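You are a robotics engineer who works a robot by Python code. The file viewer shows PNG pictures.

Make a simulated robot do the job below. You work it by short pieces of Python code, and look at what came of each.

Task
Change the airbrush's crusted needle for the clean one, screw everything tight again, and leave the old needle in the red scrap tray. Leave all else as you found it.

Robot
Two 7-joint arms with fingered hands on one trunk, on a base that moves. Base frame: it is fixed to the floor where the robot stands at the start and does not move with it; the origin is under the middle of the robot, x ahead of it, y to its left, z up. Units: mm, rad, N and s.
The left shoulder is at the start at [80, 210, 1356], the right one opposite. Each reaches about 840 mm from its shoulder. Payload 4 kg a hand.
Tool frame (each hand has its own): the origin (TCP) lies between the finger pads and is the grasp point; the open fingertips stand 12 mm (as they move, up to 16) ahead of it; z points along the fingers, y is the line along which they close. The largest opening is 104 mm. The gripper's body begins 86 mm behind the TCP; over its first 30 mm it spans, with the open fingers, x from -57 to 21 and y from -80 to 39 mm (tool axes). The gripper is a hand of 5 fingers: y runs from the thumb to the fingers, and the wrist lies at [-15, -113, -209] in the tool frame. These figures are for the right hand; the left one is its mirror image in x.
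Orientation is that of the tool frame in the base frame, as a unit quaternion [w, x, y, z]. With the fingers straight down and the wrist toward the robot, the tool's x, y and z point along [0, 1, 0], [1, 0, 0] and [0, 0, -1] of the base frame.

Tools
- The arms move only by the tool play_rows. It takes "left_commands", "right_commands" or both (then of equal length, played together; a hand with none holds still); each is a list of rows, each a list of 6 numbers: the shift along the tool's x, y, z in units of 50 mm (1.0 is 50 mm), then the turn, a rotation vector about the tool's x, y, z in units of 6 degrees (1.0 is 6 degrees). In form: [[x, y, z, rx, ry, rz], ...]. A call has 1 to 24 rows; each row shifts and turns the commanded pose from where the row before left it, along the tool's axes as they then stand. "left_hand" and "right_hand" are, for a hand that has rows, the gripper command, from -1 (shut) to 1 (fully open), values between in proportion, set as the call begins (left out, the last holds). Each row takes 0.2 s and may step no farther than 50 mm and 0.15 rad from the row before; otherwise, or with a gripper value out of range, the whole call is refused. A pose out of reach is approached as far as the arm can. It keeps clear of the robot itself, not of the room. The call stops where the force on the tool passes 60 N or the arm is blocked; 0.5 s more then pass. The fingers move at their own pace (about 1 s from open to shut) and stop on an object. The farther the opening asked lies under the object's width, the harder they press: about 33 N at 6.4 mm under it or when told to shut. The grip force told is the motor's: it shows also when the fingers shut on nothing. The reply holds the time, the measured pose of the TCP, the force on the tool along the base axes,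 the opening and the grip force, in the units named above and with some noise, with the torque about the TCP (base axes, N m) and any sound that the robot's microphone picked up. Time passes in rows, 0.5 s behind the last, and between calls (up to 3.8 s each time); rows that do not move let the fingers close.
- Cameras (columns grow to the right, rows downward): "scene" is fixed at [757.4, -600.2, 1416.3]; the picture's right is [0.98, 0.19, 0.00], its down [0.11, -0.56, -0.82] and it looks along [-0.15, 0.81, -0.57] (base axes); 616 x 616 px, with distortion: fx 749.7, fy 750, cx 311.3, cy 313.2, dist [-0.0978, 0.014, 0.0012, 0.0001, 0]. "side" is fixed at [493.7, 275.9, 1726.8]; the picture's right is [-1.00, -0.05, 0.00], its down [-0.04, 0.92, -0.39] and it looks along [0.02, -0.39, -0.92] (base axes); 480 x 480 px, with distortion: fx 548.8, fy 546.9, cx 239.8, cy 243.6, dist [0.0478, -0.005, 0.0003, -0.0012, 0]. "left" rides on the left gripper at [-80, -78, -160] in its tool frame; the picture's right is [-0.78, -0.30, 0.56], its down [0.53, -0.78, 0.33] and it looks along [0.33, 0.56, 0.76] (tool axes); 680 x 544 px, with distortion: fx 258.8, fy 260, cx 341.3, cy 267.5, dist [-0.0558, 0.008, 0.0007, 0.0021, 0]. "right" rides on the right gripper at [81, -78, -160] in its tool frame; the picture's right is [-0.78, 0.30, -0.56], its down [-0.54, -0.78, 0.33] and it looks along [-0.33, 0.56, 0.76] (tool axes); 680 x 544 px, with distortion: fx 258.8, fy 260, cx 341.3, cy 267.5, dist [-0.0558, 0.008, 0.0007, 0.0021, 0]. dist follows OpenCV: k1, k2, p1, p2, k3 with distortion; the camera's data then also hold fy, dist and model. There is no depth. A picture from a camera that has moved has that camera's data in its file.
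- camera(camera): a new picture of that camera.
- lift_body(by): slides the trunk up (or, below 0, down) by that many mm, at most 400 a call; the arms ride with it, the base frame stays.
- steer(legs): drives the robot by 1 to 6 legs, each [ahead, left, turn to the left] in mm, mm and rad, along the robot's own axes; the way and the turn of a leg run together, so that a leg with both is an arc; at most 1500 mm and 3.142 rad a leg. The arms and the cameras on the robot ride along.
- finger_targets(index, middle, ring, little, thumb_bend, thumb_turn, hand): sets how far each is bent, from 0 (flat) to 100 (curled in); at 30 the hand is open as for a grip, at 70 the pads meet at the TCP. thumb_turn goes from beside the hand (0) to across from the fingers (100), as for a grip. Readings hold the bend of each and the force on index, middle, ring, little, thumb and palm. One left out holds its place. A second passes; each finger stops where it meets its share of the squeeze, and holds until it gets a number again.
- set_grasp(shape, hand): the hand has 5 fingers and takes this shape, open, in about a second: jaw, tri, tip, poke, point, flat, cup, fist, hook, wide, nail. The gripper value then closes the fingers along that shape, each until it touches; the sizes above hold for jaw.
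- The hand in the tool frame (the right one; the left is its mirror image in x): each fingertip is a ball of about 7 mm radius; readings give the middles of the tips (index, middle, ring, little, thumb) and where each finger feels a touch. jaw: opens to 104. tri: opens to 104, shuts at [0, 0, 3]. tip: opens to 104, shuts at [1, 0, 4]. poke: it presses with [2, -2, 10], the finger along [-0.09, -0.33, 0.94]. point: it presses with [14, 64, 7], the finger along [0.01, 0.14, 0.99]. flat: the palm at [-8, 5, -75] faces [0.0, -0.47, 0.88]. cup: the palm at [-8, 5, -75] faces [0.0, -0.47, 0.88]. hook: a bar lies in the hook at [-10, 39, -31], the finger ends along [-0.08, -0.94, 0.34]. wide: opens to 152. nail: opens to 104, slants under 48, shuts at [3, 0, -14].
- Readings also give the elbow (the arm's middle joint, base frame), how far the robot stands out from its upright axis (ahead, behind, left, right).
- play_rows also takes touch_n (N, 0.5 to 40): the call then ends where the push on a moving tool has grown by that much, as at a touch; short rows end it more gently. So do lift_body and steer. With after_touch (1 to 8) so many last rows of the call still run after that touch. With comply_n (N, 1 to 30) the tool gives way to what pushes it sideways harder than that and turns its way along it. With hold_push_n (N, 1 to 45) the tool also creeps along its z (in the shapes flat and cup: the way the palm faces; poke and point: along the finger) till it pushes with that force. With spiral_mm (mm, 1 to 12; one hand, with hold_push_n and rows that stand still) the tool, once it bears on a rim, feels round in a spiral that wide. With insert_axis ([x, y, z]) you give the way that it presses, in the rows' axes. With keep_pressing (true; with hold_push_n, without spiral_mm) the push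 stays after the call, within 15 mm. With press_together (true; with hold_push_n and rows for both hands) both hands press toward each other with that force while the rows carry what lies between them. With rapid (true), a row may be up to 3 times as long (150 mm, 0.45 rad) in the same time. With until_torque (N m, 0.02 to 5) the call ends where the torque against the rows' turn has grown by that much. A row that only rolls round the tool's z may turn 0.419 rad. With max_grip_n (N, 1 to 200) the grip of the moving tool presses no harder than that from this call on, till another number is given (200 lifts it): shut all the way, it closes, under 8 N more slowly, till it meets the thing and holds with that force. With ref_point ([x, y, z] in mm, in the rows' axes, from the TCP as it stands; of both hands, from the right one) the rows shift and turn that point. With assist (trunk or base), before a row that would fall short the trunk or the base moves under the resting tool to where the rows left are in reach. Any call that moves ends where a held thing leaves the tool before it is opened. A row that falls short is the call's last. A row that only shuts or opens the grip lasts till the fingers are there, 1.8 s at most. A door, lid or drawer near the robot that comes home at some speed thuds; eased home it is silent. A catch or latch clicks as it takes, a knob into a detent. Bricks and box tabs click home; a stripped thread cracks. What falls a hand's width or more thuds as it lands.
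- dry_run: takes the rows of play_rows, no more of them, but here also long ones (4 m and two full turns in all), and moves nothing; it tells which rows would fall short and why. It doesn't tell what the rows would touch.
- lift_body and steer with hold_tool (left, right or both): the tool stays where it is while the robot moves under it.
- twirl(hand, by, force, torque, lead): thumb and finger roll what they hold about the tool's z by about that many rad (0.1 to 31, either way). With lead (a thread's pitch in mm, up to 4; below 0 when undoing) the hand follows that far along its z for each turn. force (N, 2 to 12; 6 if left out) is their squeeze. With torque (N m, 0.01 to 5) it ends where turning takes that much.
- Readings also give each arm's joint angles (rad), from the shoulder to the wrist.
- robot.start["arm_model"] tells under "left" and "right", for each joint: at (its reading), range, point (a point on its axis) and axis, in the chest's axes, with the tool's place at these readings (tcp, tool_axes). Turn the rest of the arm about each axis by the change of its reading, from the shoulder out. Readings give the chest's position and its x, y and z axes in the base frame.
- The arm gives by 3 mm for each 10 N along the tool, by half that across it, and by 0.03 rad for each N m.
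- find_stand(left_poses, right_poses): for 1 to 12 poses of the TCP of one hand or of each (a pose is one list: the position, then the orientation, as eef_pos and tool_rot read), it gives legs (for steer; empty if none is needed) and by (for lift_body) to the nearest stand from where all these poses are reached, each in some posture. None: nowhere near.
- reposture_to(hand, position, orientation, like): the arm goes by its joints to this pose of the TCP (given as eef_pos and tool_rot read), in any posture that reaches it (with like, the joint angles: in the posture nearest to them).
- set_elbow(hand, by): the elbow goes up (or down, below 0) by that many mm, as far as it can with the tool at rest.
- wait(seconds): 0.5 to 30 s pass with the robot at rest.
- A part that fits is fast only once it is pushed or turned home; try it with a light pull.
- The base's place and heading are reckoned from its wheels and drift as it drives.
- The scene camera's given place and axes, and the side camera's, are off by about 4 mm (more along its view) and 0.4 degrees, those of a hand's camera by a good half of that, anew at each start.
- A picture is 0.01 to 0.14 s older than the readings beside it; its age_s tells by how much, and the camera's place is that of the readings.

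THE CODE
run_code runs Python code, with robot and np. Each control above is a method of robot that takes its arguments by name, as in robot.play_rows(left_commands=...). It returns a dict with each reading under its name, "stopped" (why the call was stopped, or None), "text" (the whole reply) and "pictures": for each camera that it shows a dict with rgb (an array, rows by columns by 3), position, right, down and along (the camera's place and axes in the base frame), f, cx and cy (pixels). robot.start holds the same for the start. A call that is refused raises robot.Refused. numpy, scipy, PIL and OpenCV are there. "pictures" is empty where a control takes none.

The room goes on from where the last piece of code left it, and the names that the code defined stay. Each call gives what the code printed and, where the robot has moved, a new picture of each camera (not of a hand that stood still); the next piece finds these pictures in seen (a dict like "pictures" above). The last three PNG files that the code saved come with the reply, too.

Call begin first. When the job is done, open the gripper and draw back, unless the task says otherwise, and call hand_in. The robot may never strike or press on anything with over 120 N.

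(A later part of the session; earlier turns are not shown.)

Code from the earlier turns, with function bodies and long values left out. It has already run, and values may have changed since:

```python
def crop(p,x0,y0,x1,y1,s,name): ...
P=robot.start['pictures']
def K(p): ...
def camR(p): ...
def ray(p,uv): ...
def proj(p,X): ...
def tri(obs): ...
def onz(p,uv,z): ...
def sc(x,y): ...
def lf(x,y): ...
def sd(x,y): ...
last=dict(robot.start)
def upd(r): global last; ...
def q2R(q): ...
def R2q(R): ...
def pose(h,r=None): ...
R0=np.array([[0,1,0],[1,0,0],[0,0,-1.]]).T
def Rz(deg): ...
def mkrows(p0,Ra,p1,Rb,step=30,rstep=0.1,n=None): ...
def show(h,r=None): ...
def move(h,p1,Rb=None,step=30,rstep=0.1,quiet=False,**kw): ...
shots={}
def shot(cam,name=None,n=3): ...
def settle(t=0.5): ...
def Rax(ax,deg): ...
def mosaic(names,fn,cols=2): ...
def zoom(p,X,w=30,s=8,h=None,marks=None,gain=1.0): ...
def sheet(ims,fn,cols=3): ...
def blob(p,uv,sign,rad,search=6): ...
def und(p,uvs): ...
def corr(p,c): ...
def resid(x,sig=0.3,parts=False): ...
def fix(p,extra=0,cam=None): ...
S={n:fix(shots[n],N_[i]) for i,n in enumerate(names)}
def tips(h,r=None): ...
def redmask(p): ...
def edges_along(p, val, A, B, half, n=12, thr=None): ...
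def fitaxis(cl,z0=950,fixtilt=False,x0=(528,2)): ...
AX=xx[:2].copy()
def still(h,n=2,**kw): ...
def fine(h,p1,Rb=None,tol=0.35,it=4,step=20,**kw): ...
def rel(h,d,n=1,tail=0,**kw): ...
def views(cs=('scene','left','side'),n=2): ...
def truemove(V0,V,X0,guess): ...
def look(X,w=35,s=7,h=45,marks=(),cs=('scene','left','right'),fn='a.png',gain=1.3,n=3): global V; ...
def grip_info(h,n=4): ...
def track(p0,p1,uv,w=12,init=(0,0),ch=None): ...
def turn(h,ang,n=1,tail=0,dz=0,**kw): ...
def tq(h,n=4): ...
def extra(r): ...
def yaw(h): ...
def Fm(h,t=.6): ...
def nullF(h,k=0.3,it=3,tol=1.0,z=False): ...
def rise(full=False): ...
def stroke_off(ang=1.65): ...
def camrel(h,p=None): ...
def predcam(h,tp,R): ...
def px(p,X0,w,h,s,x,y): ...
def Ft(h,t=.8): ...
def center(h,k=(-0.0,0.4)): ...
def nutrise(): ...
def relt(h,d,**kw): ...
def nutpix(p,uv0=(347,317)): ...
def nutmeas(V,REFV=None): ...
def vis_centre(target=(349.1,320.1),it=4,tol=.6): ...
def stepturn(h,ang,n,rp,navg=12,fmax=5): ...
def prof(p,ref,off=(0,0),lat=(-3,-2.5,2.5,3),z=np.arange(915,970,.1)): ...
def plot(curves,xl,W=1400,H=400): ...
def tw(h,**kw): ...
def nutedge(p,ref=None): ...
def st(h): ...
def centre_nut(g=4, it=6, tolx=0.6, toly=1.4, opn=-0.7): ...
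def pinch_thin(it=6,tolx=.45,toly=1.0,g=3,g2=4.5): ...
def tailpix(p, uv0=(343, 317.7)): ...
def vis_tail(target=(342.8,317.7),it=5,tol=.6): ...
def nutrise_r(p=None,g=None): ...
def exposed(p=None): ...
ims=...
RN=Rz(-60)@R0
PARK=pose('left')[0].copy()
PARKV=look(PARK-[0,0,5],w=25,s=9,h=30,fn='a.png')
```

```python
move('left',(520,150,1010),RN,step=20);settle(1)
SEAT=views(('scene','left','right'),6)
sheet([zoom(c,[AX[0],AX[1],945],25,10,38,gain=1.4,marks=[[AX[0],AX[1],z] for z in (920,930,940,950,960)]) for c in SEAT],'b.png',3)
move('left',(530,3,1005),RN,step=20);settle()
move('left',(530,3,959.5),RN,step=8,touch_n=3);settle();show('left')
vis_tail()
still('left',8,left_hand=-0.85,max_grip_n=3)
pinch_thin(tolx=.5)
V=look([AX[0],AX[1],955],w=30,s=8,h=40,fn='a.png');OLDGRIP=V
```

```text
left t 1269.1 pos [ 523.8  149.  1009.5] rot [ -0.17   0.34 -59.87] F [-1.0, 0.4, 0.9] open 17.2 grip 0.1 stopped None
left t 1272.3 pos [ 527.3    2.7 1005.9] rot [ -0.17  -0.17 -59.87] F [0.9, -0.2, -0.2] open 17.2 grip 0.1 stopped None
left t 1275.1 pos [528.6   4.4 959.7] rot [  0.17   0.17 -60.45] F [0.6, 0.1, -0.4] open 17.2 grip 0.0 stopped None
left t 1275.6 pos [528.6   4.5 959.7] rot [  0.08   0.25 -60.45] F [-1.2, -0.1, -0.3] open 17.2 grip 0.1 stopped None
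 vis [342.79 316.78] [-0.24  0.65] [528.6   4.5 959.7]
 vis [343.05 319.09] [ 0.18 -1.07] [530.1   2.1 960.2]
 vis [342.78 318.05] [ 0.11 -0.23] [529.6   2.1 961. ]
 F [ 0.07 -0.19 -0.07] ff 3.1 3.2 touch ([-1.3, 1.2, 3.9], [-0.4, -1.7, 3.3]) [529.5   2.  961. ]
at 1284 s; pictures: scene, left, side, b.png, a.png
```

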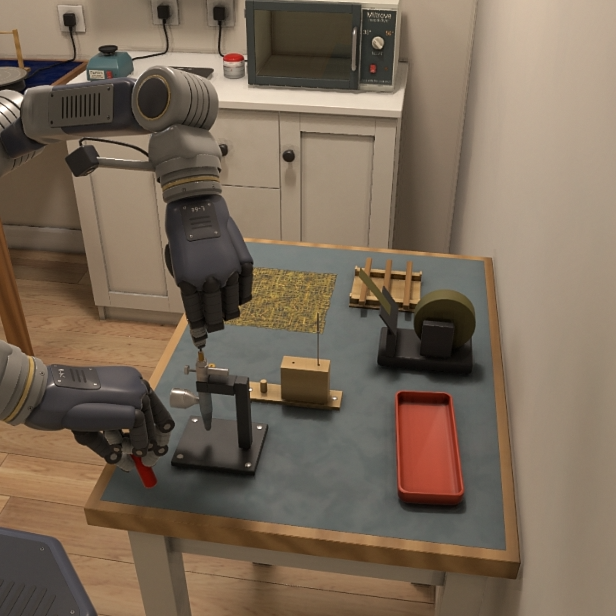

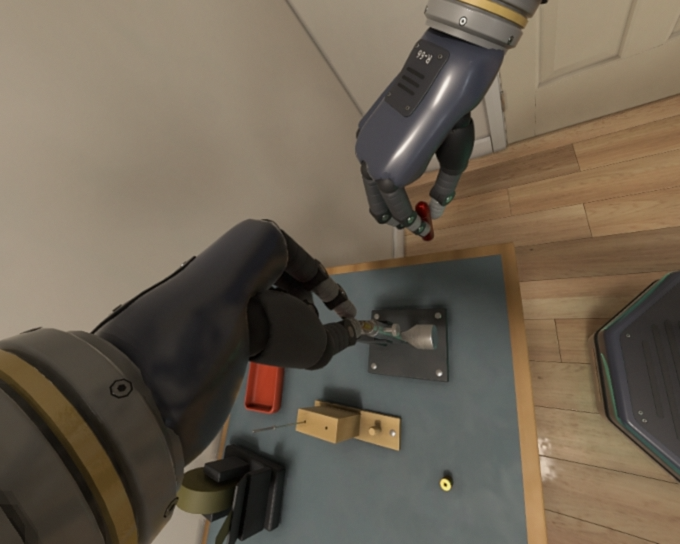

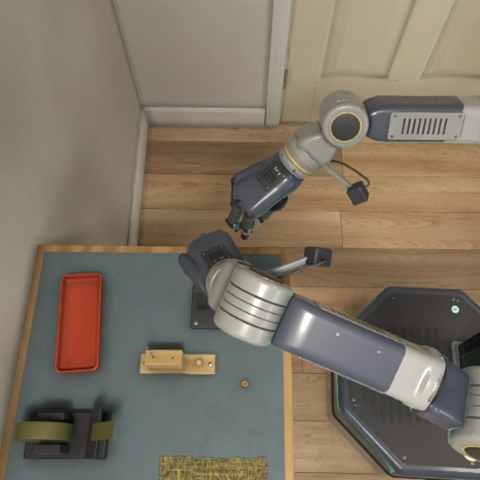

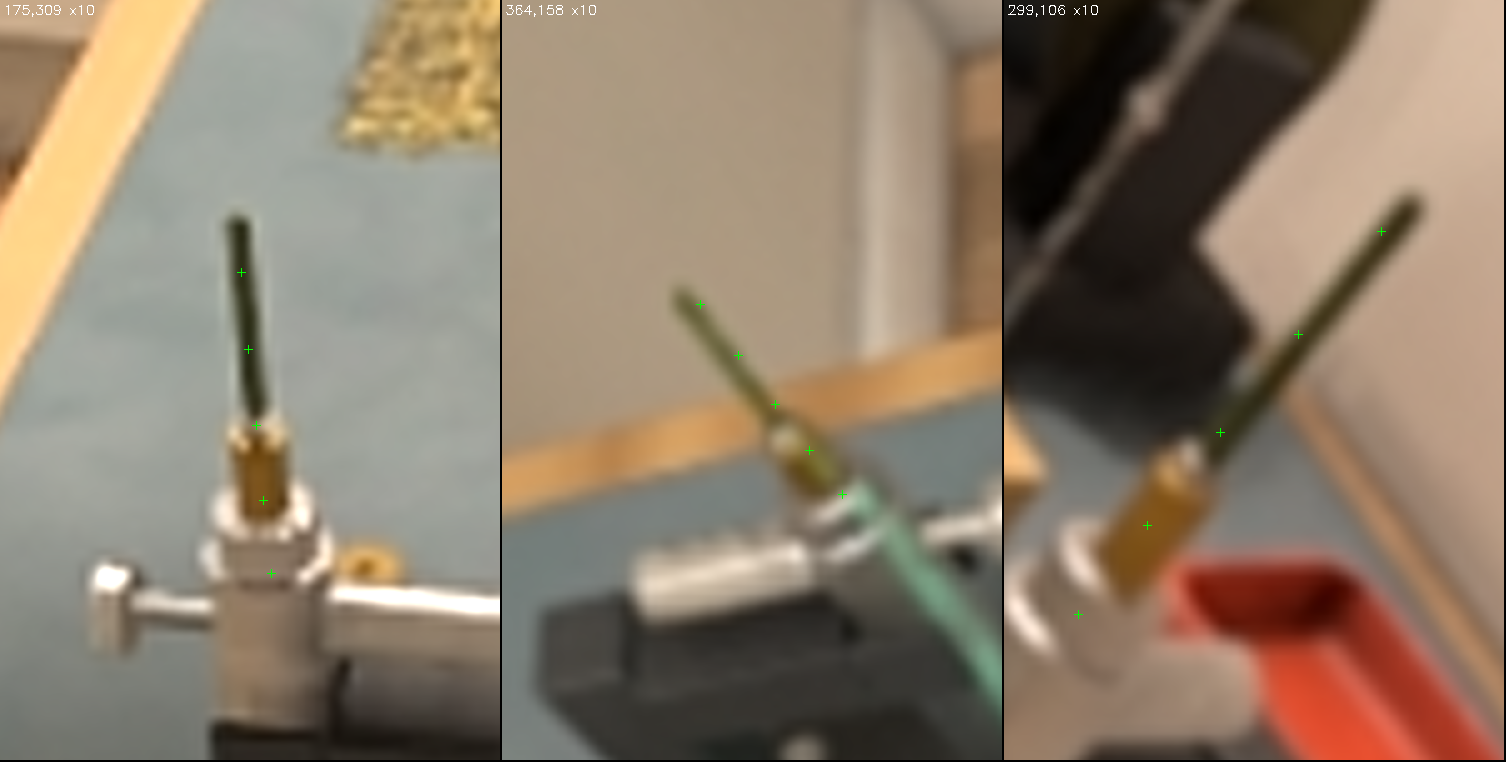

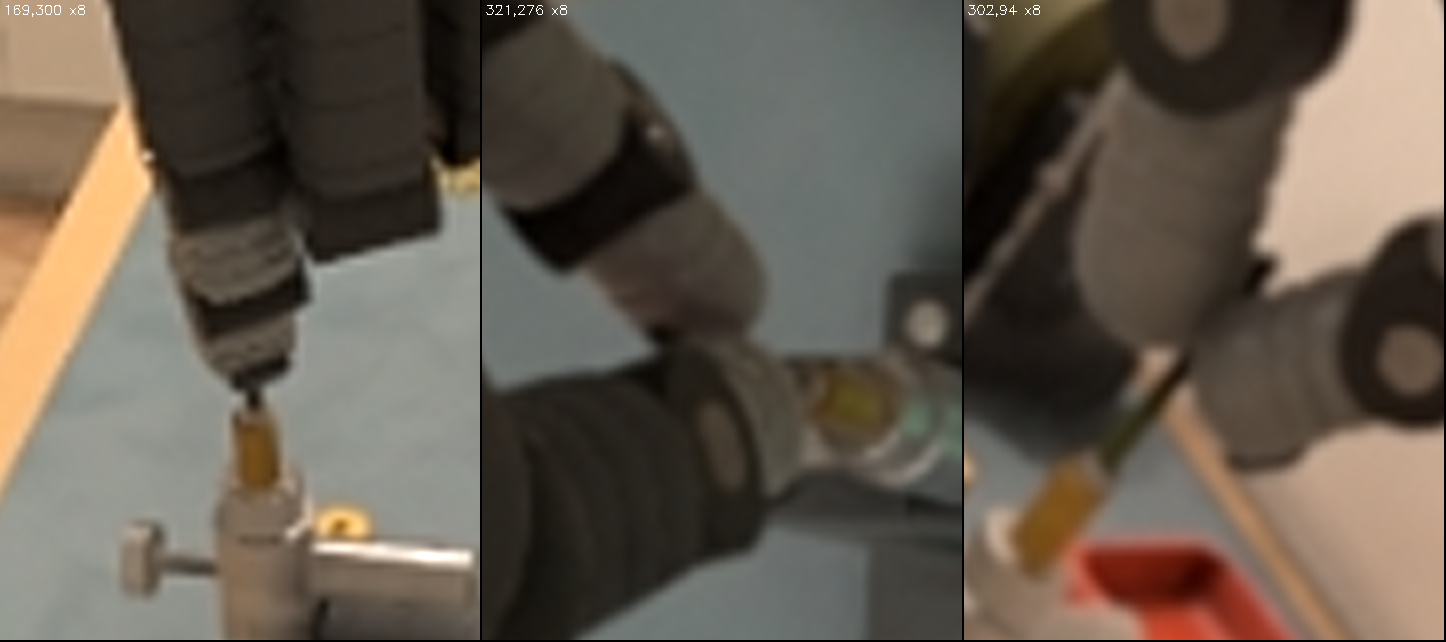

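```python
ims=[];PULL=[]
for dz in (3,5,12,20,20):
    r=rel('left',(0,0,dz),n=max(2,int(dz/2.5)));f=Ft('left');print(pose('left')[0],f,last['left_finger forces'],last.get('left_touch'),extra(r))
    V=views(('scene','left','right'),2);PULL.append(V);ims+=[zoom(c,[AX[0],AX[1],975],45,4,60,gain=1.5) for c in V]
    if np.linalg.norm(f)>1.6: break
sheet(ims[1::3]+ims[2::3],'a.png',len(ims)//3)
```

```text
[530.4   3.1 962.3] [ 0.164 -0.149 -0.14 ] [2.9, 0.0, 0.0, 0.0, 3.1, 0.0] [[-1.1, 0.8, 4.3], None, None, None, [-1.6, -0.4, 3.1]] []
[530.    3.2 968. ] [ 0.073 -0.108  0.15 ] [3.0, 0.0, 0.0, 0.0, 3.0, 0.0] [[0.2, 0.3, 5.0], None, None, None, [0.3, -0.9, 2.8]] []
[527.9   2.7 978.2] [ 0.28   0.297 -0.011] [2.9, 0.0, 0.0, 0.0, 2.9, 0.0] [[0.1, 0.7, 4.1], None, None, None, [-0.3, -1.3, 2.2]] []
[529.2   2.6 999.3] [0.339 0.113 0.219] [2.9, 0.0, 0.0, 0.1, 3.0, 0.0] [[0.2, 1.4, 4.1], None, None, None, [0.1, -2.2, 3.2]] []
[ 529.4    4.1 1020.5] [-0.208  0.124  0.099] [2.8, 0.1, 0.1, 0.1, 2.8, 0.0] [[-0.3, 0.8, 3.8], None, None, None, [-0.5, -0.8, 3.9]] []
at 1294 s; pictures: scene, left, side, a.png
```

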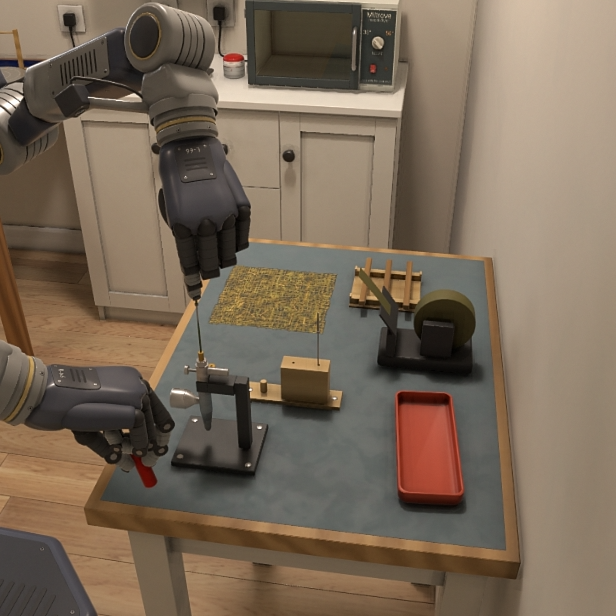

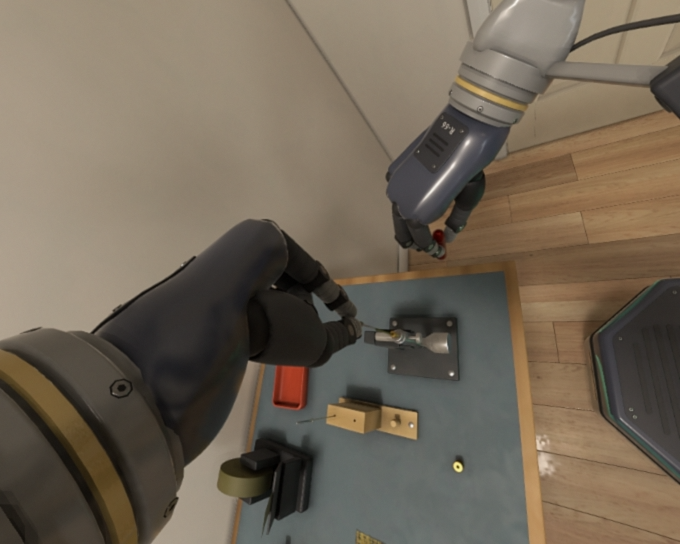

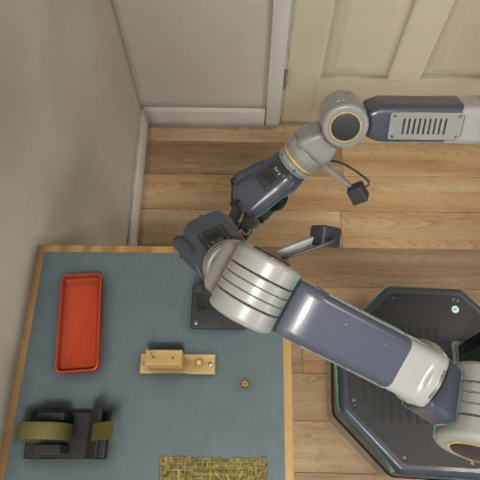

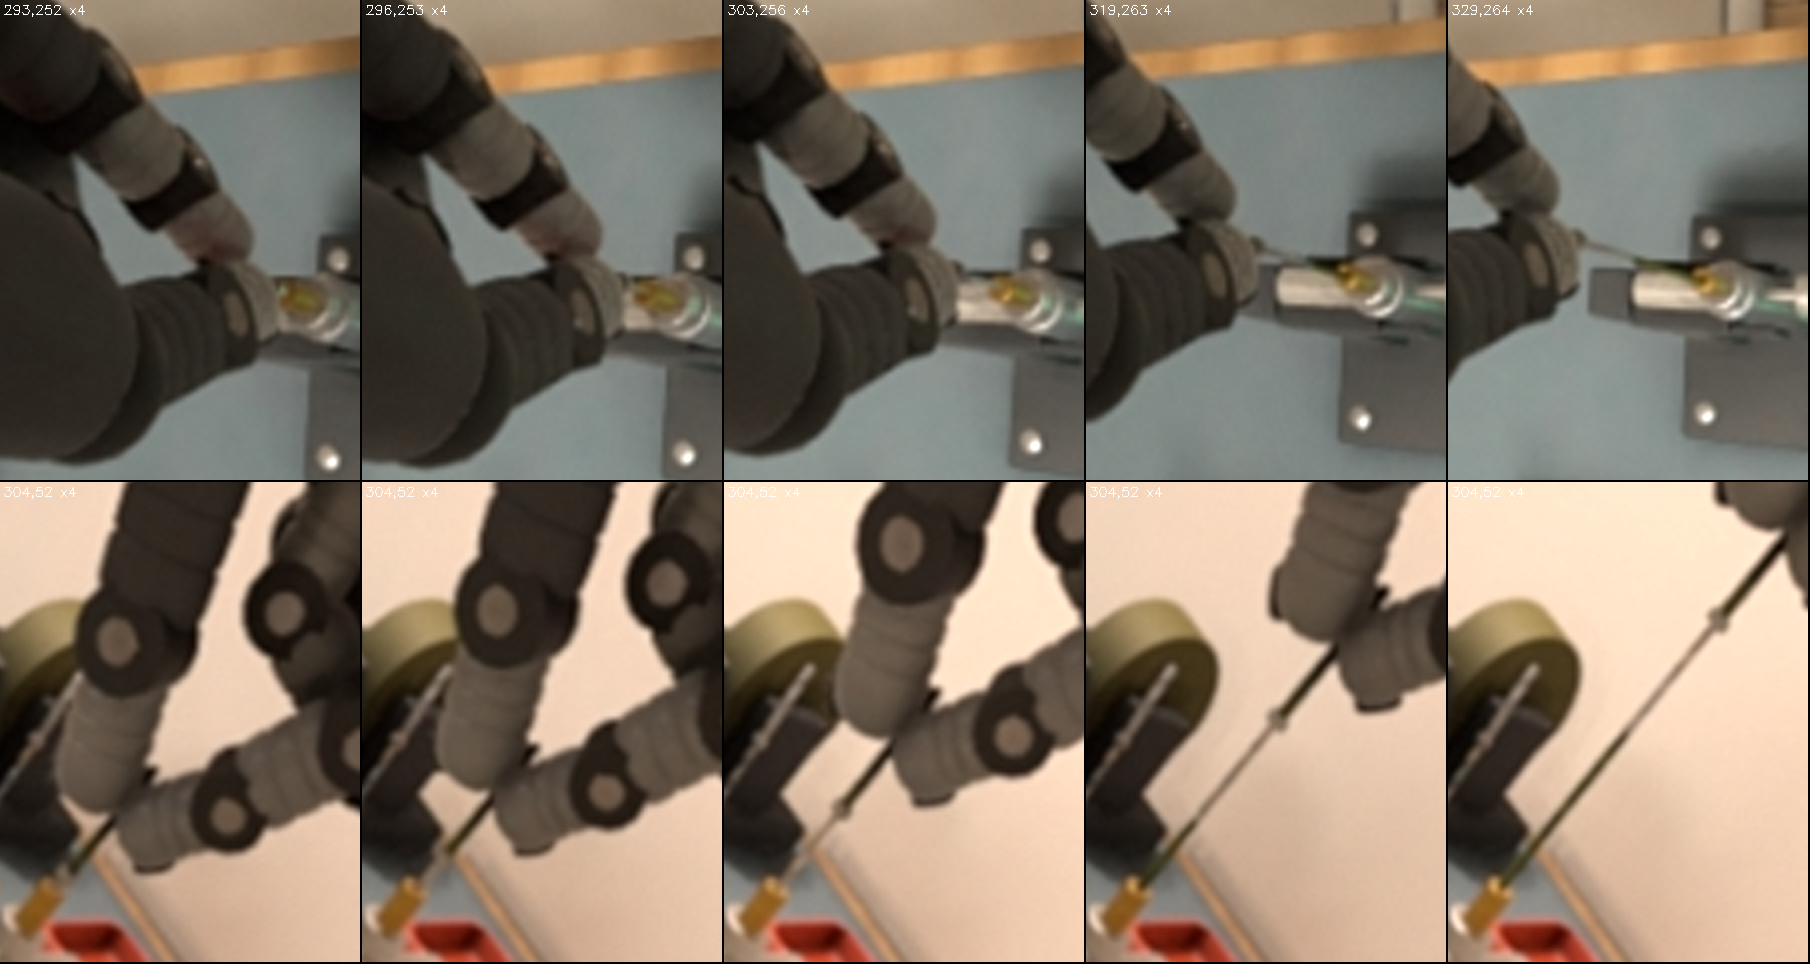

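```python
ims=[]
for dz in (18,14,10,12):
    r=rel('left',(0,0,dz),n=max(2,int(dz/2.5)));f=Ft('left');print(pose('left')[0],f,last['left_finger forces'],extra(r))
    V=views(('scene','left','right'),3);PULL.append(V);ims+=[zoom(c,[AX[0],AX[1],955],25,7,32,gain=1.5) for c in V]
    if np.linalg.norm(f)>1.6: break
sheet(ims[0::3]+ims[1::3]+ims[2::3],'a.png',len(ims)//3)
```

```text
[ 529.9    3.3 1037.7] [0.097 0.033 0.36 ] [3.1, 0.1, 0.1, 0.1, 3.0, 0.0] []
[ 531.     3.6 1051.7] [-0.28   0.393  0.069] [3.1, 0.0, 0.0, 0.0, 3.0, 0.0] []
[ 528.5    2.8 1060.2] [ 0.303 -0.15  -0.06 ] [3.0, 0.0, 0.0, 0.0, 2.9, 0.0] []
[ 530.4    2.5 1073.3] [-0.178  0.152 -0.051] [3.0, 0.0, 0.0, 0.0, 2.9, 0.0] []
at 1302 s; pictures: scene, left, side, a.png
```

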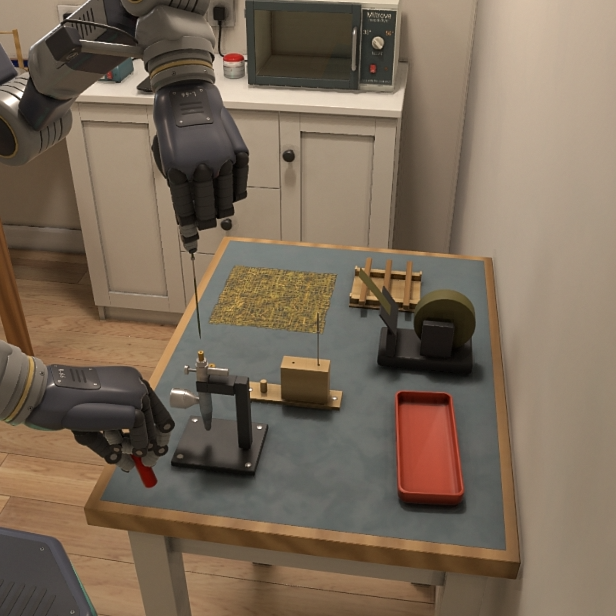

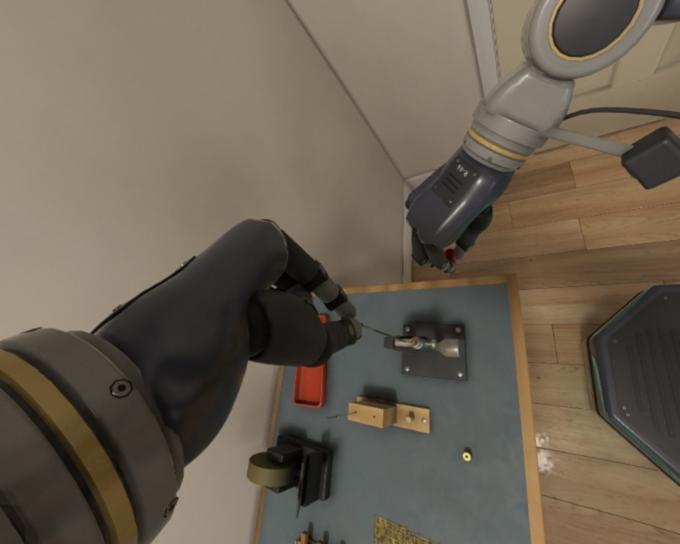

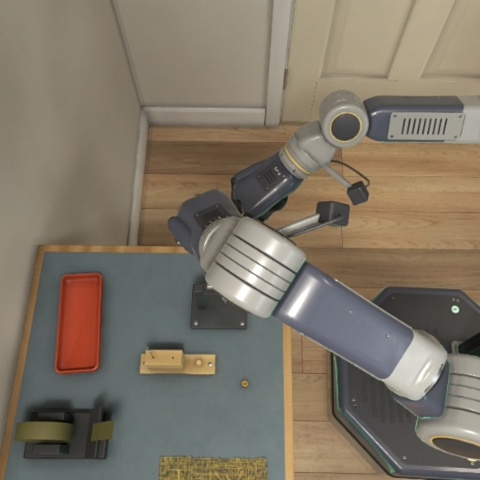

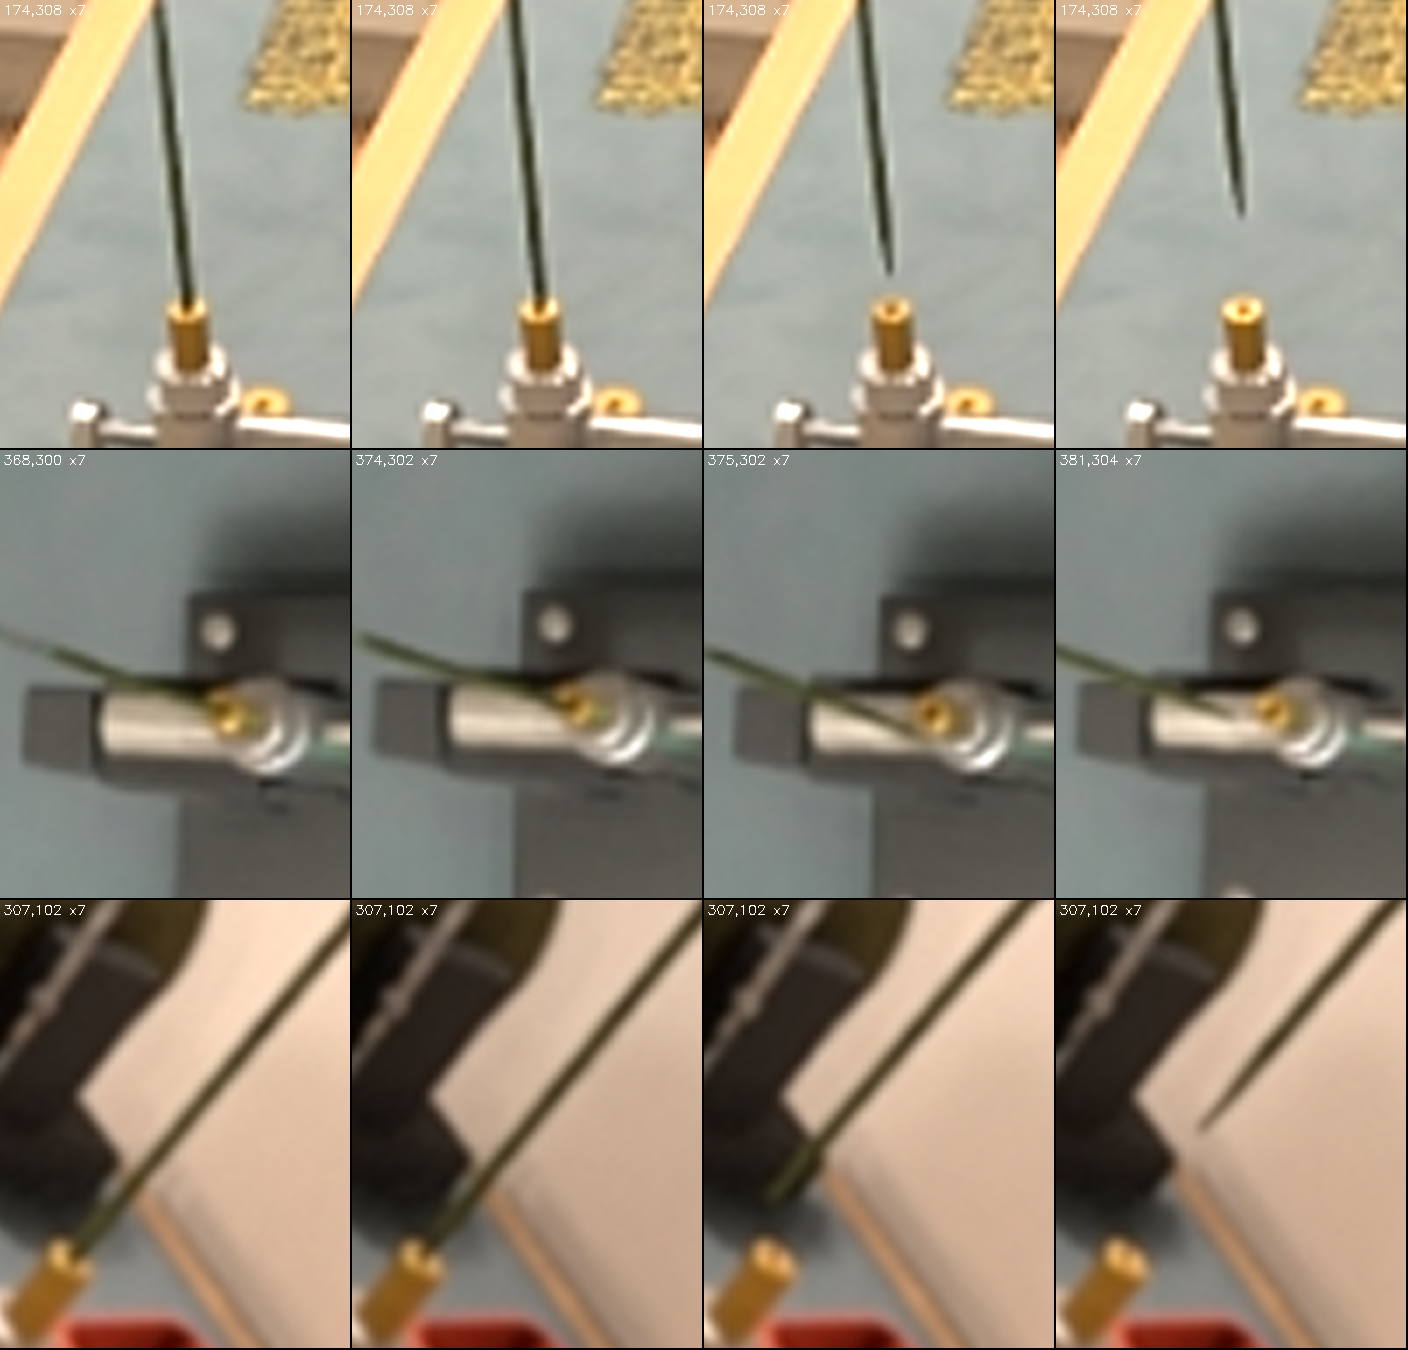

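```python
HOLEV=views(('scene','left','right'),6)
s=HOLEV[0];d1=fix(shots['D1'])
for a,b in [((397,392),(98,372)),((452,393),(56,370)),((464,499),(62,274)),((400,497),(102,273))]: print(tri([(s,a),(d1,b)]))
Pa=[772,45,905]+R2q(Rax([1,0,0],-30)@Rz(5)@R0);Pb=[765,98,833]+R2q(Rz(5)@R0);Pc=[772,45,1000]+R2q(Rax([1,0,0],-30)@Rz(5)@R0)
print(robot.find_stand(left_poses=[[float(x) for x in p] for p in (Pa,Pb,Pc)])['text'])
print(robot.dry_run(left_commands=mkrows(*pose('left'),np.array(Pb[:3],float),Rz(5)@R0,100,.3))['text'])
```

```text
(array([733.7, 126.4, 812.3]), [1.5, 1.5])
(array([800.6, 127.3, 820.1]), [2.2, 2.2])
(array([820.8, -39.5, 816. ]), [0.8, 0.8])
(array([753. , -45.8, 812.4]), [1.4, 1.4])
legs: [[150.0, -75.0, 0.0]]
by: -100.0
left hand would fall short: row 4 (row 4: joint 4 at its end (1 is at the shoulder); short by 65.0 mm and 0.209 rad; the last pose is in reach with the trunk moved by -150.0 mm; with assist the robot looks for a place from which the rows are in reach)
left fingertips at the last pose, as now bent (base frame): [[771.0, 99.0, 831.0], [760.0, 108.0, 888.0], [757.0, 124.0, 895.0], [755.0, 135.0, 902.0], [757.0, 99.0, 832.0]]
at 1302 s; pictures: scene, side
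```

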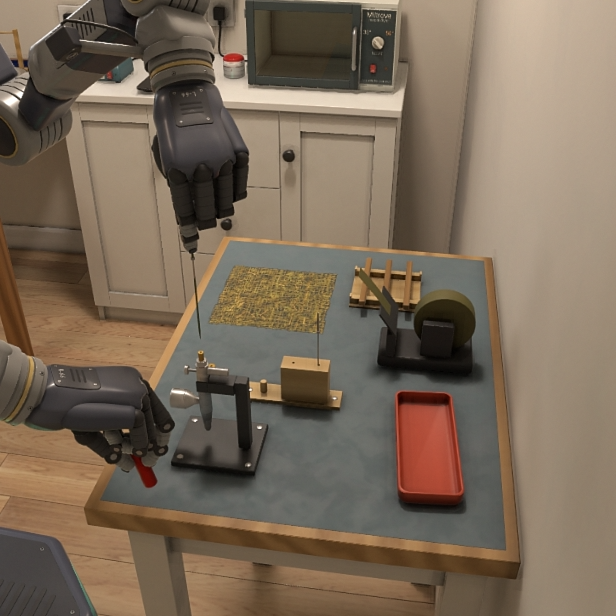

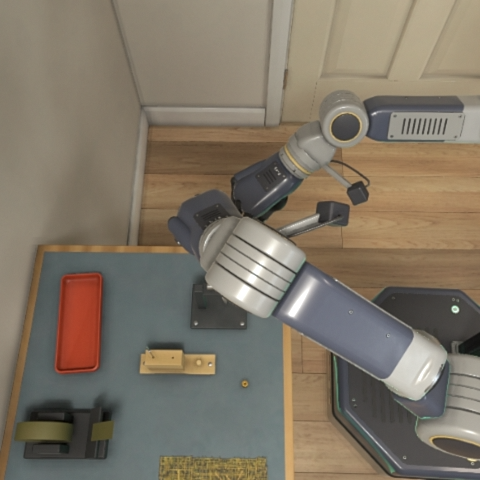

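```python
def dry(h,p,R): 
    t=robot.dry_run(**{h+'_commands':mkrows(*pose(h),np.array(p,float),R,40,.15)})['text'].split('\n')[0];print(t);return t.startswith('every')
RT=Rz(5)@R0
if dry('left',(720,45,1075),RT): move('left',(720,45,1075),RT,step=14,rstep=.06)
if dry('left',(730,45,985),RT): move('left',(730,45,985),RT,step=12)
print(last['left_joint angles'],last['left_finger forces'])
r=upd(robot.lift_body(by=-180,hold_tool='both'));show('left');show('right');print(last['left_joint angles'],last['right_joint angles'],last['left_elbow'],last['right_elbow'],last['chest position'],last['left_finger forces'],last['right_finger forces'],extra(r))
dry('left',(772,45,915),Rax([1,0,0],-30)@RT);dry('left',(765,98,833),RT)
```

```text
every row is in reach
left t 1307.1 pos [ 719.8   46.4 1079.4] rot [ 0.   -0.49  5.27] F [0.5, 0.5, -0.3] open 0.0 grip 3.5 stopped None
every row is in reach
left t 1309.4 pos [730.4  44.6 982.5] rot [ 0.   -0.16  4.78] F [-0.5, 0.7, 0.7] open 0.0 grip 3.1 stopped None
[-0.26, 1.08, -0.154, 0.414, -0.175, -0.904, 0.525] [2.8, 0.1, 0.0, 0.0, 2.7, 0.0]
left t 1312.9 pos [728.8  44.4 982.8] rot [0.   0.32 4.78] F [-0.3, -0.7, 0.4] open 0.0 grip 2.9 stopped the held thing left the tool; the commanded pose is now the measured one
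right t 1312.9 pos [ 497.3 -113.4  891.5] rot [  1.65 -14.19  34.06] F [0.1, 0.2, 0.0] open 4.2 grip 5.2 stopped the held thing left the tool; the commanded pose is now the measured one
[-0.257, 1.285, -0.11, 0.646, -0.136, -1.332, 0.396] [0.209, 0.246, -0.248, 1.95, 0.449, -1.37, -0.456] [354.4, 142.2, 1072.1] [131.5, -223.1, 881.7] [4.2, -0.8, 1176.3] [0.1, 0.0, 0.1, 0.1, 0.1, 0.0] [3.8, 4.0, 0.0, 0.0, 5.1, 0.0] ['stopped: the held thing left the tool; the commanded pose is now the measured one']
every row is in reach
every row is in reach
at 1313 s; pictures: scene, left, side
```

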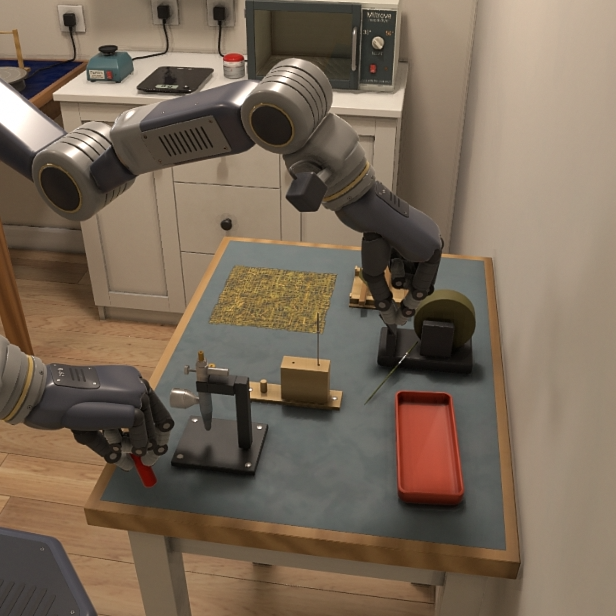

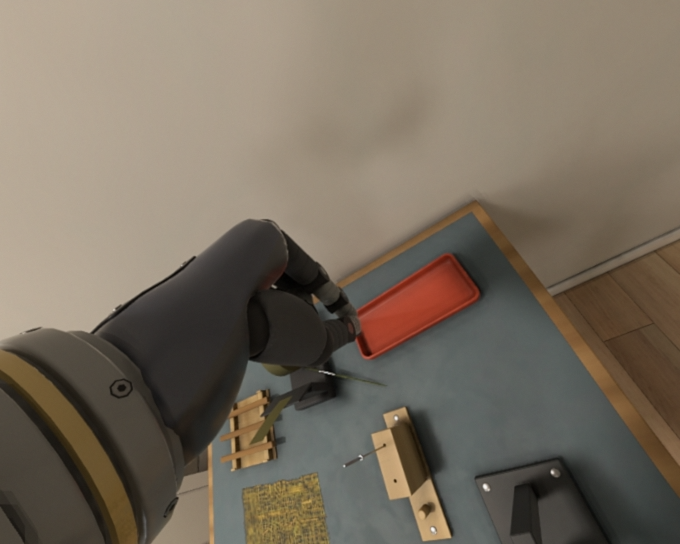

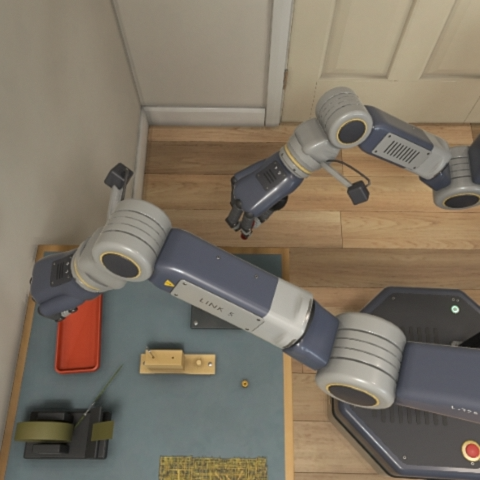

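```python
settle(2);print(last['left_fingertips'],extra(last))
V=views(('scene','left','side'),5)
sheet([zoom(V[0],(395,368),45,7,45,gain=1.5),zoom(V[1],(345,378),50,6,45,gain=1.6),zoom(V[2],(100,395),40,7,45,gain=1.5)],'a.png',3)
```

```text
[[-1.9, 4.0, 4.0], [8.3, -4.2, -53.0], [24.2, -5.9, -60.5], [35.8, -7.4, -66.9], [-1.3, -5.6, 3.6]] []
at 1315 s; pictures: scene, side, a.png
```

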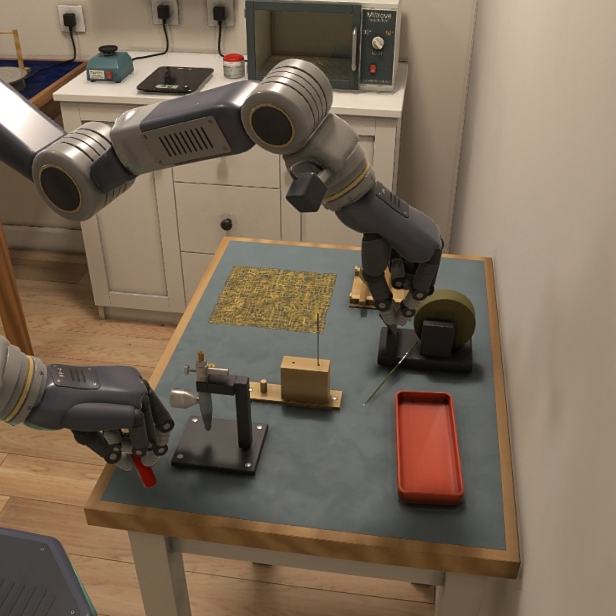

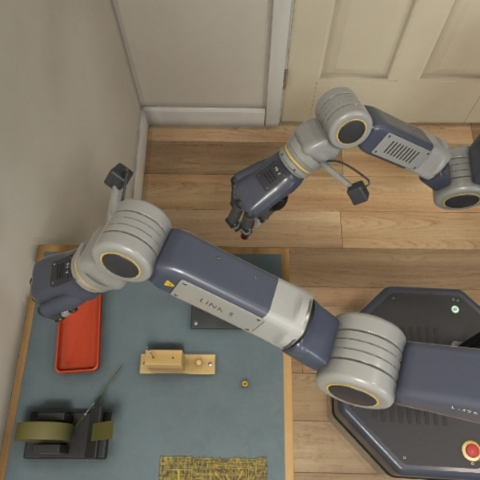

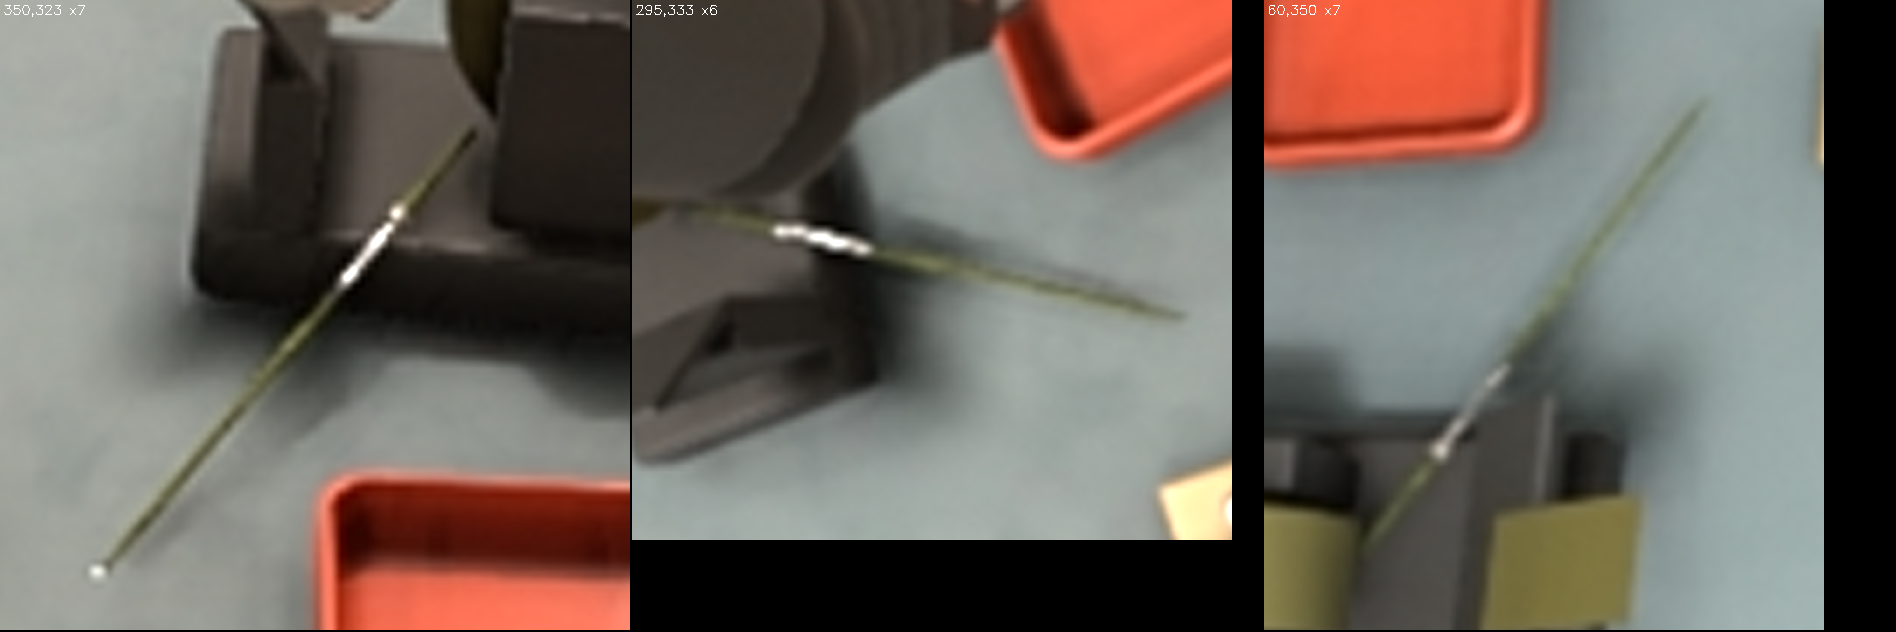

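```python
def a0(x,y): return (V[0],(350+(x+.5)/7-.5,323+(y+.5)/7-.5))
def a1(x,y): return (V[1],(295+(x-632+.5)/6-.5,333+(y+.5)/6-.5))
def a2(x,y): return (V[2],(60+(x-1264+.5)/7-.5,350+(y+.5)/7-.5))
tipO=tri([a0(98,572),a1(1185,317),a2(1703,102)]);colO=tri([a0(397,211),a1(780,230),a2(1440,452)]);endO=tri([a0(474,130),a1(682,205),a2(1364,546)])
print(tipO,colO,endO,np.linalg.norm(endO[0]-tipO[0]))
print('base corner low',tri([a0(195,290),a1(880,375)]),'blade top corner',tri([a0(328,80),a2(1552,398)]))
P['scene']['cam']='scene'
sheet([zoom(S['S0'],(420,320),75,5,65,gain=1.5),zoom(S['R5'],(70,100),75,5,65,gain=1.5),zoom(fix(shots['D1']),(70,425),60,6,50,gain=1.5),zoom(S['L1'],(335,240),50,7,45,gain=1.5)],'a.png',2)
```

```text
(array([696.7, 109.1, 800.7]), [1.0, 1.1, 0.5]) (array([740.3, 193.6, 824.7]), [0.4, 0.9, 1.0]) (array([752.5, 214.9, 831.3]), [0.9, 1.8, 1.7]) 123.46513677957836
base corner low (array([704.8, 183.9, 808.9]), [0.6, 0.6]) blade top corner (array([717.3, 185.9, 855.8]), [8.7, 8.7])
at 1315 s; pictures: a.png
```

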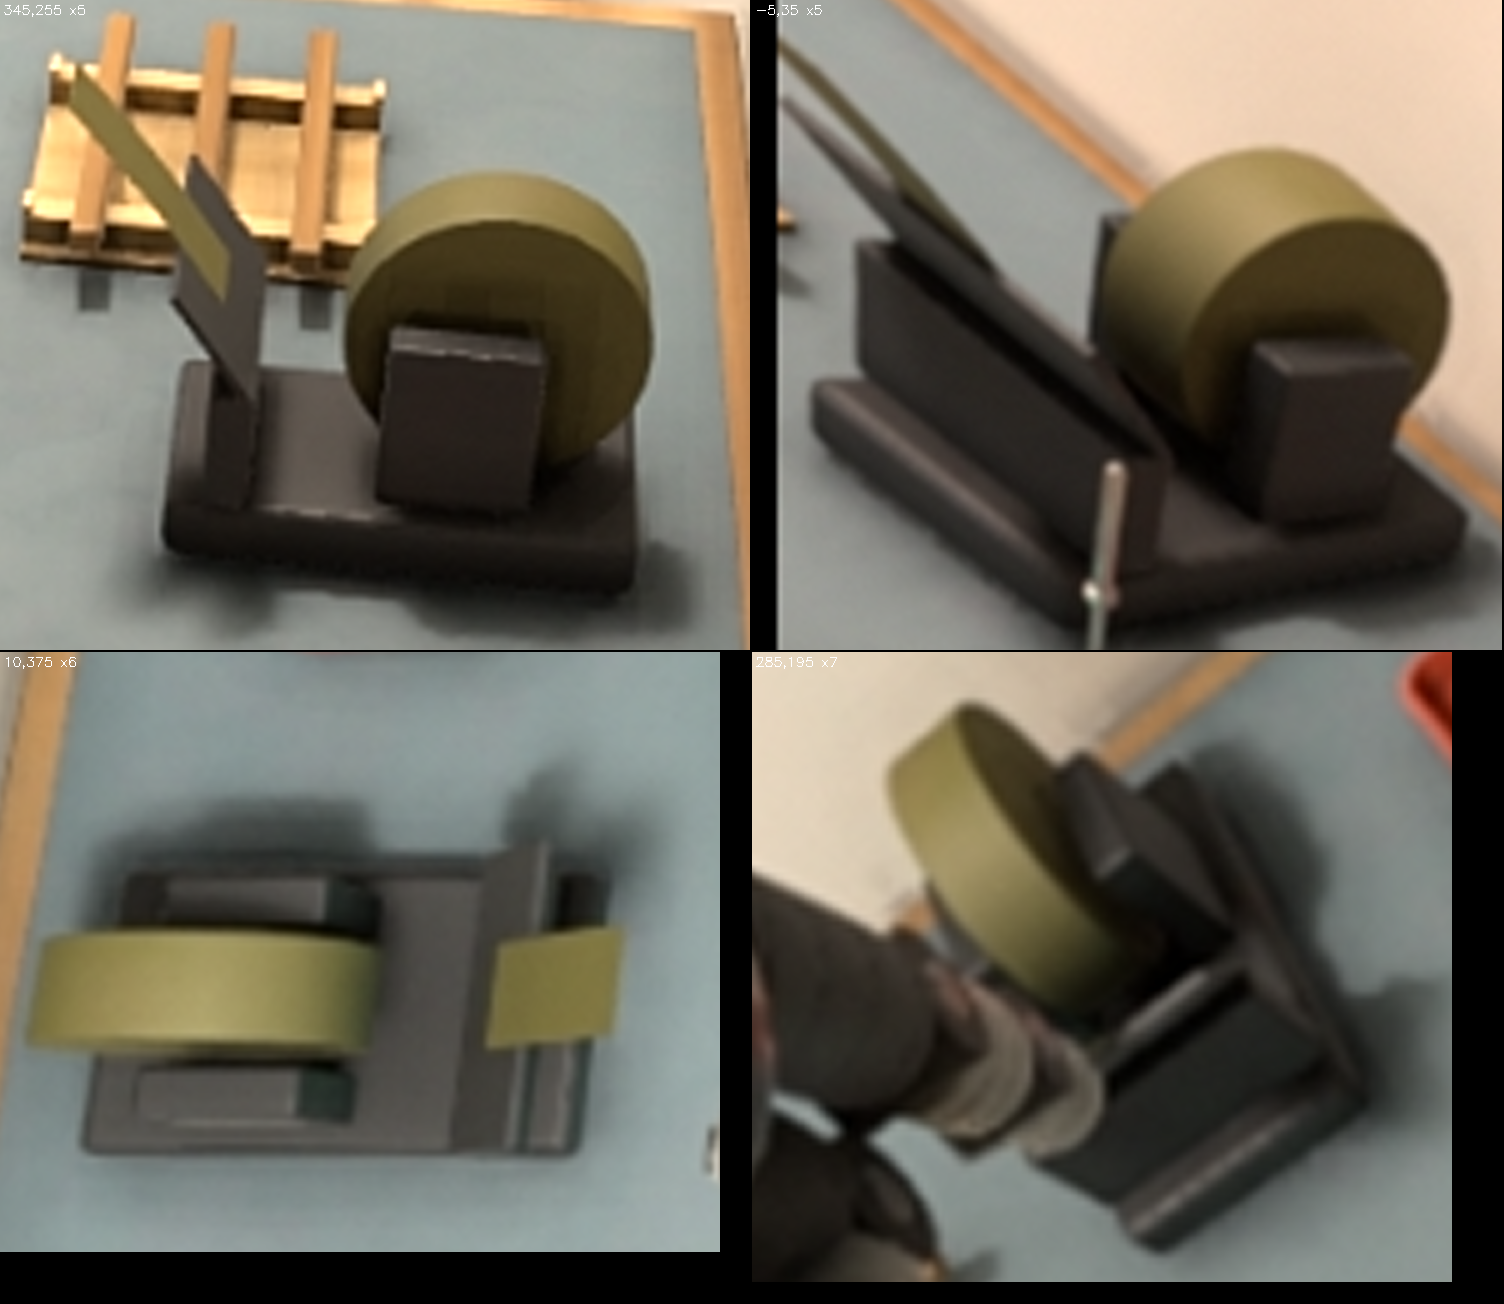

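```python
OLDV=V
move('left',(700,60,1020),RT,step=20,left_hand=-0.65)
move('left',(620,120,1020),Rz(-30)@R0,step=20)
r=upd(robot.lift_body(by=180,hold_tool='both'));show('left');show('right');print(last['chest position'],last['right_finger forces'],extra(r))
move('left',(560,170,1010),Rz(-60)@R0,step=20);settle(1)
V=views(('scene','left','right','side'),5)
sheet([zoom(V[0],(395,368),45,5,45,gain=1.5),zoom(V[2],(330,318),36,6,36,gain=1.5),zoom(V[2],[AX[0],AX[1],945],36,6,36,gain=1.5)]+[zoom(V[i],[638,106,900],36,6,40,gain=1.4,marks=[[638,106.4,z] for z in (858,908,934)]) for i in (0,1,2)],'a.png',3)
```

```text
left t 1316.0 pos [ 700.1   58.5 1019.9] rot [-0.16  0.    4.94] F [-0.7, 0.0, 1.3] open 20.7 grip 0.0 stopped None
left t 1317.9 pos [ 617.6  122.3 1021.3] rot [  0.     0.16 -30.16] F [-0.2, 0.2, 0.1] open 21.0 grip 0.1 stopped None
left t 1321.1 pos [ 619.1  121.7 1020.2] rot [  0.     0.16 -30.  ] F [-0.5, -0.4, -0.1] open 21.0 grip 0.1 stopped None
right t 1321.1 pos [ 495.9 -112.   889.3] rot [  1.57 -14.1   34.06] F [-0.3, 0.4, 0.2] open 4.2 grip 4.9 stopped None
[3.0, 1.1, 1356.7] [3.6, 3.8, 0.0, 0.1, 5.1, 0.1] []
left t 1323.3 pos [ 562.2  170.2 1010.3] rot [  0.08   0.08 -59.73] F [0.4, -0.5, -0.8] open 21.3 grip 0.1 stopped None
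at 1324 s; pictures: scene, left, side, a.png
```

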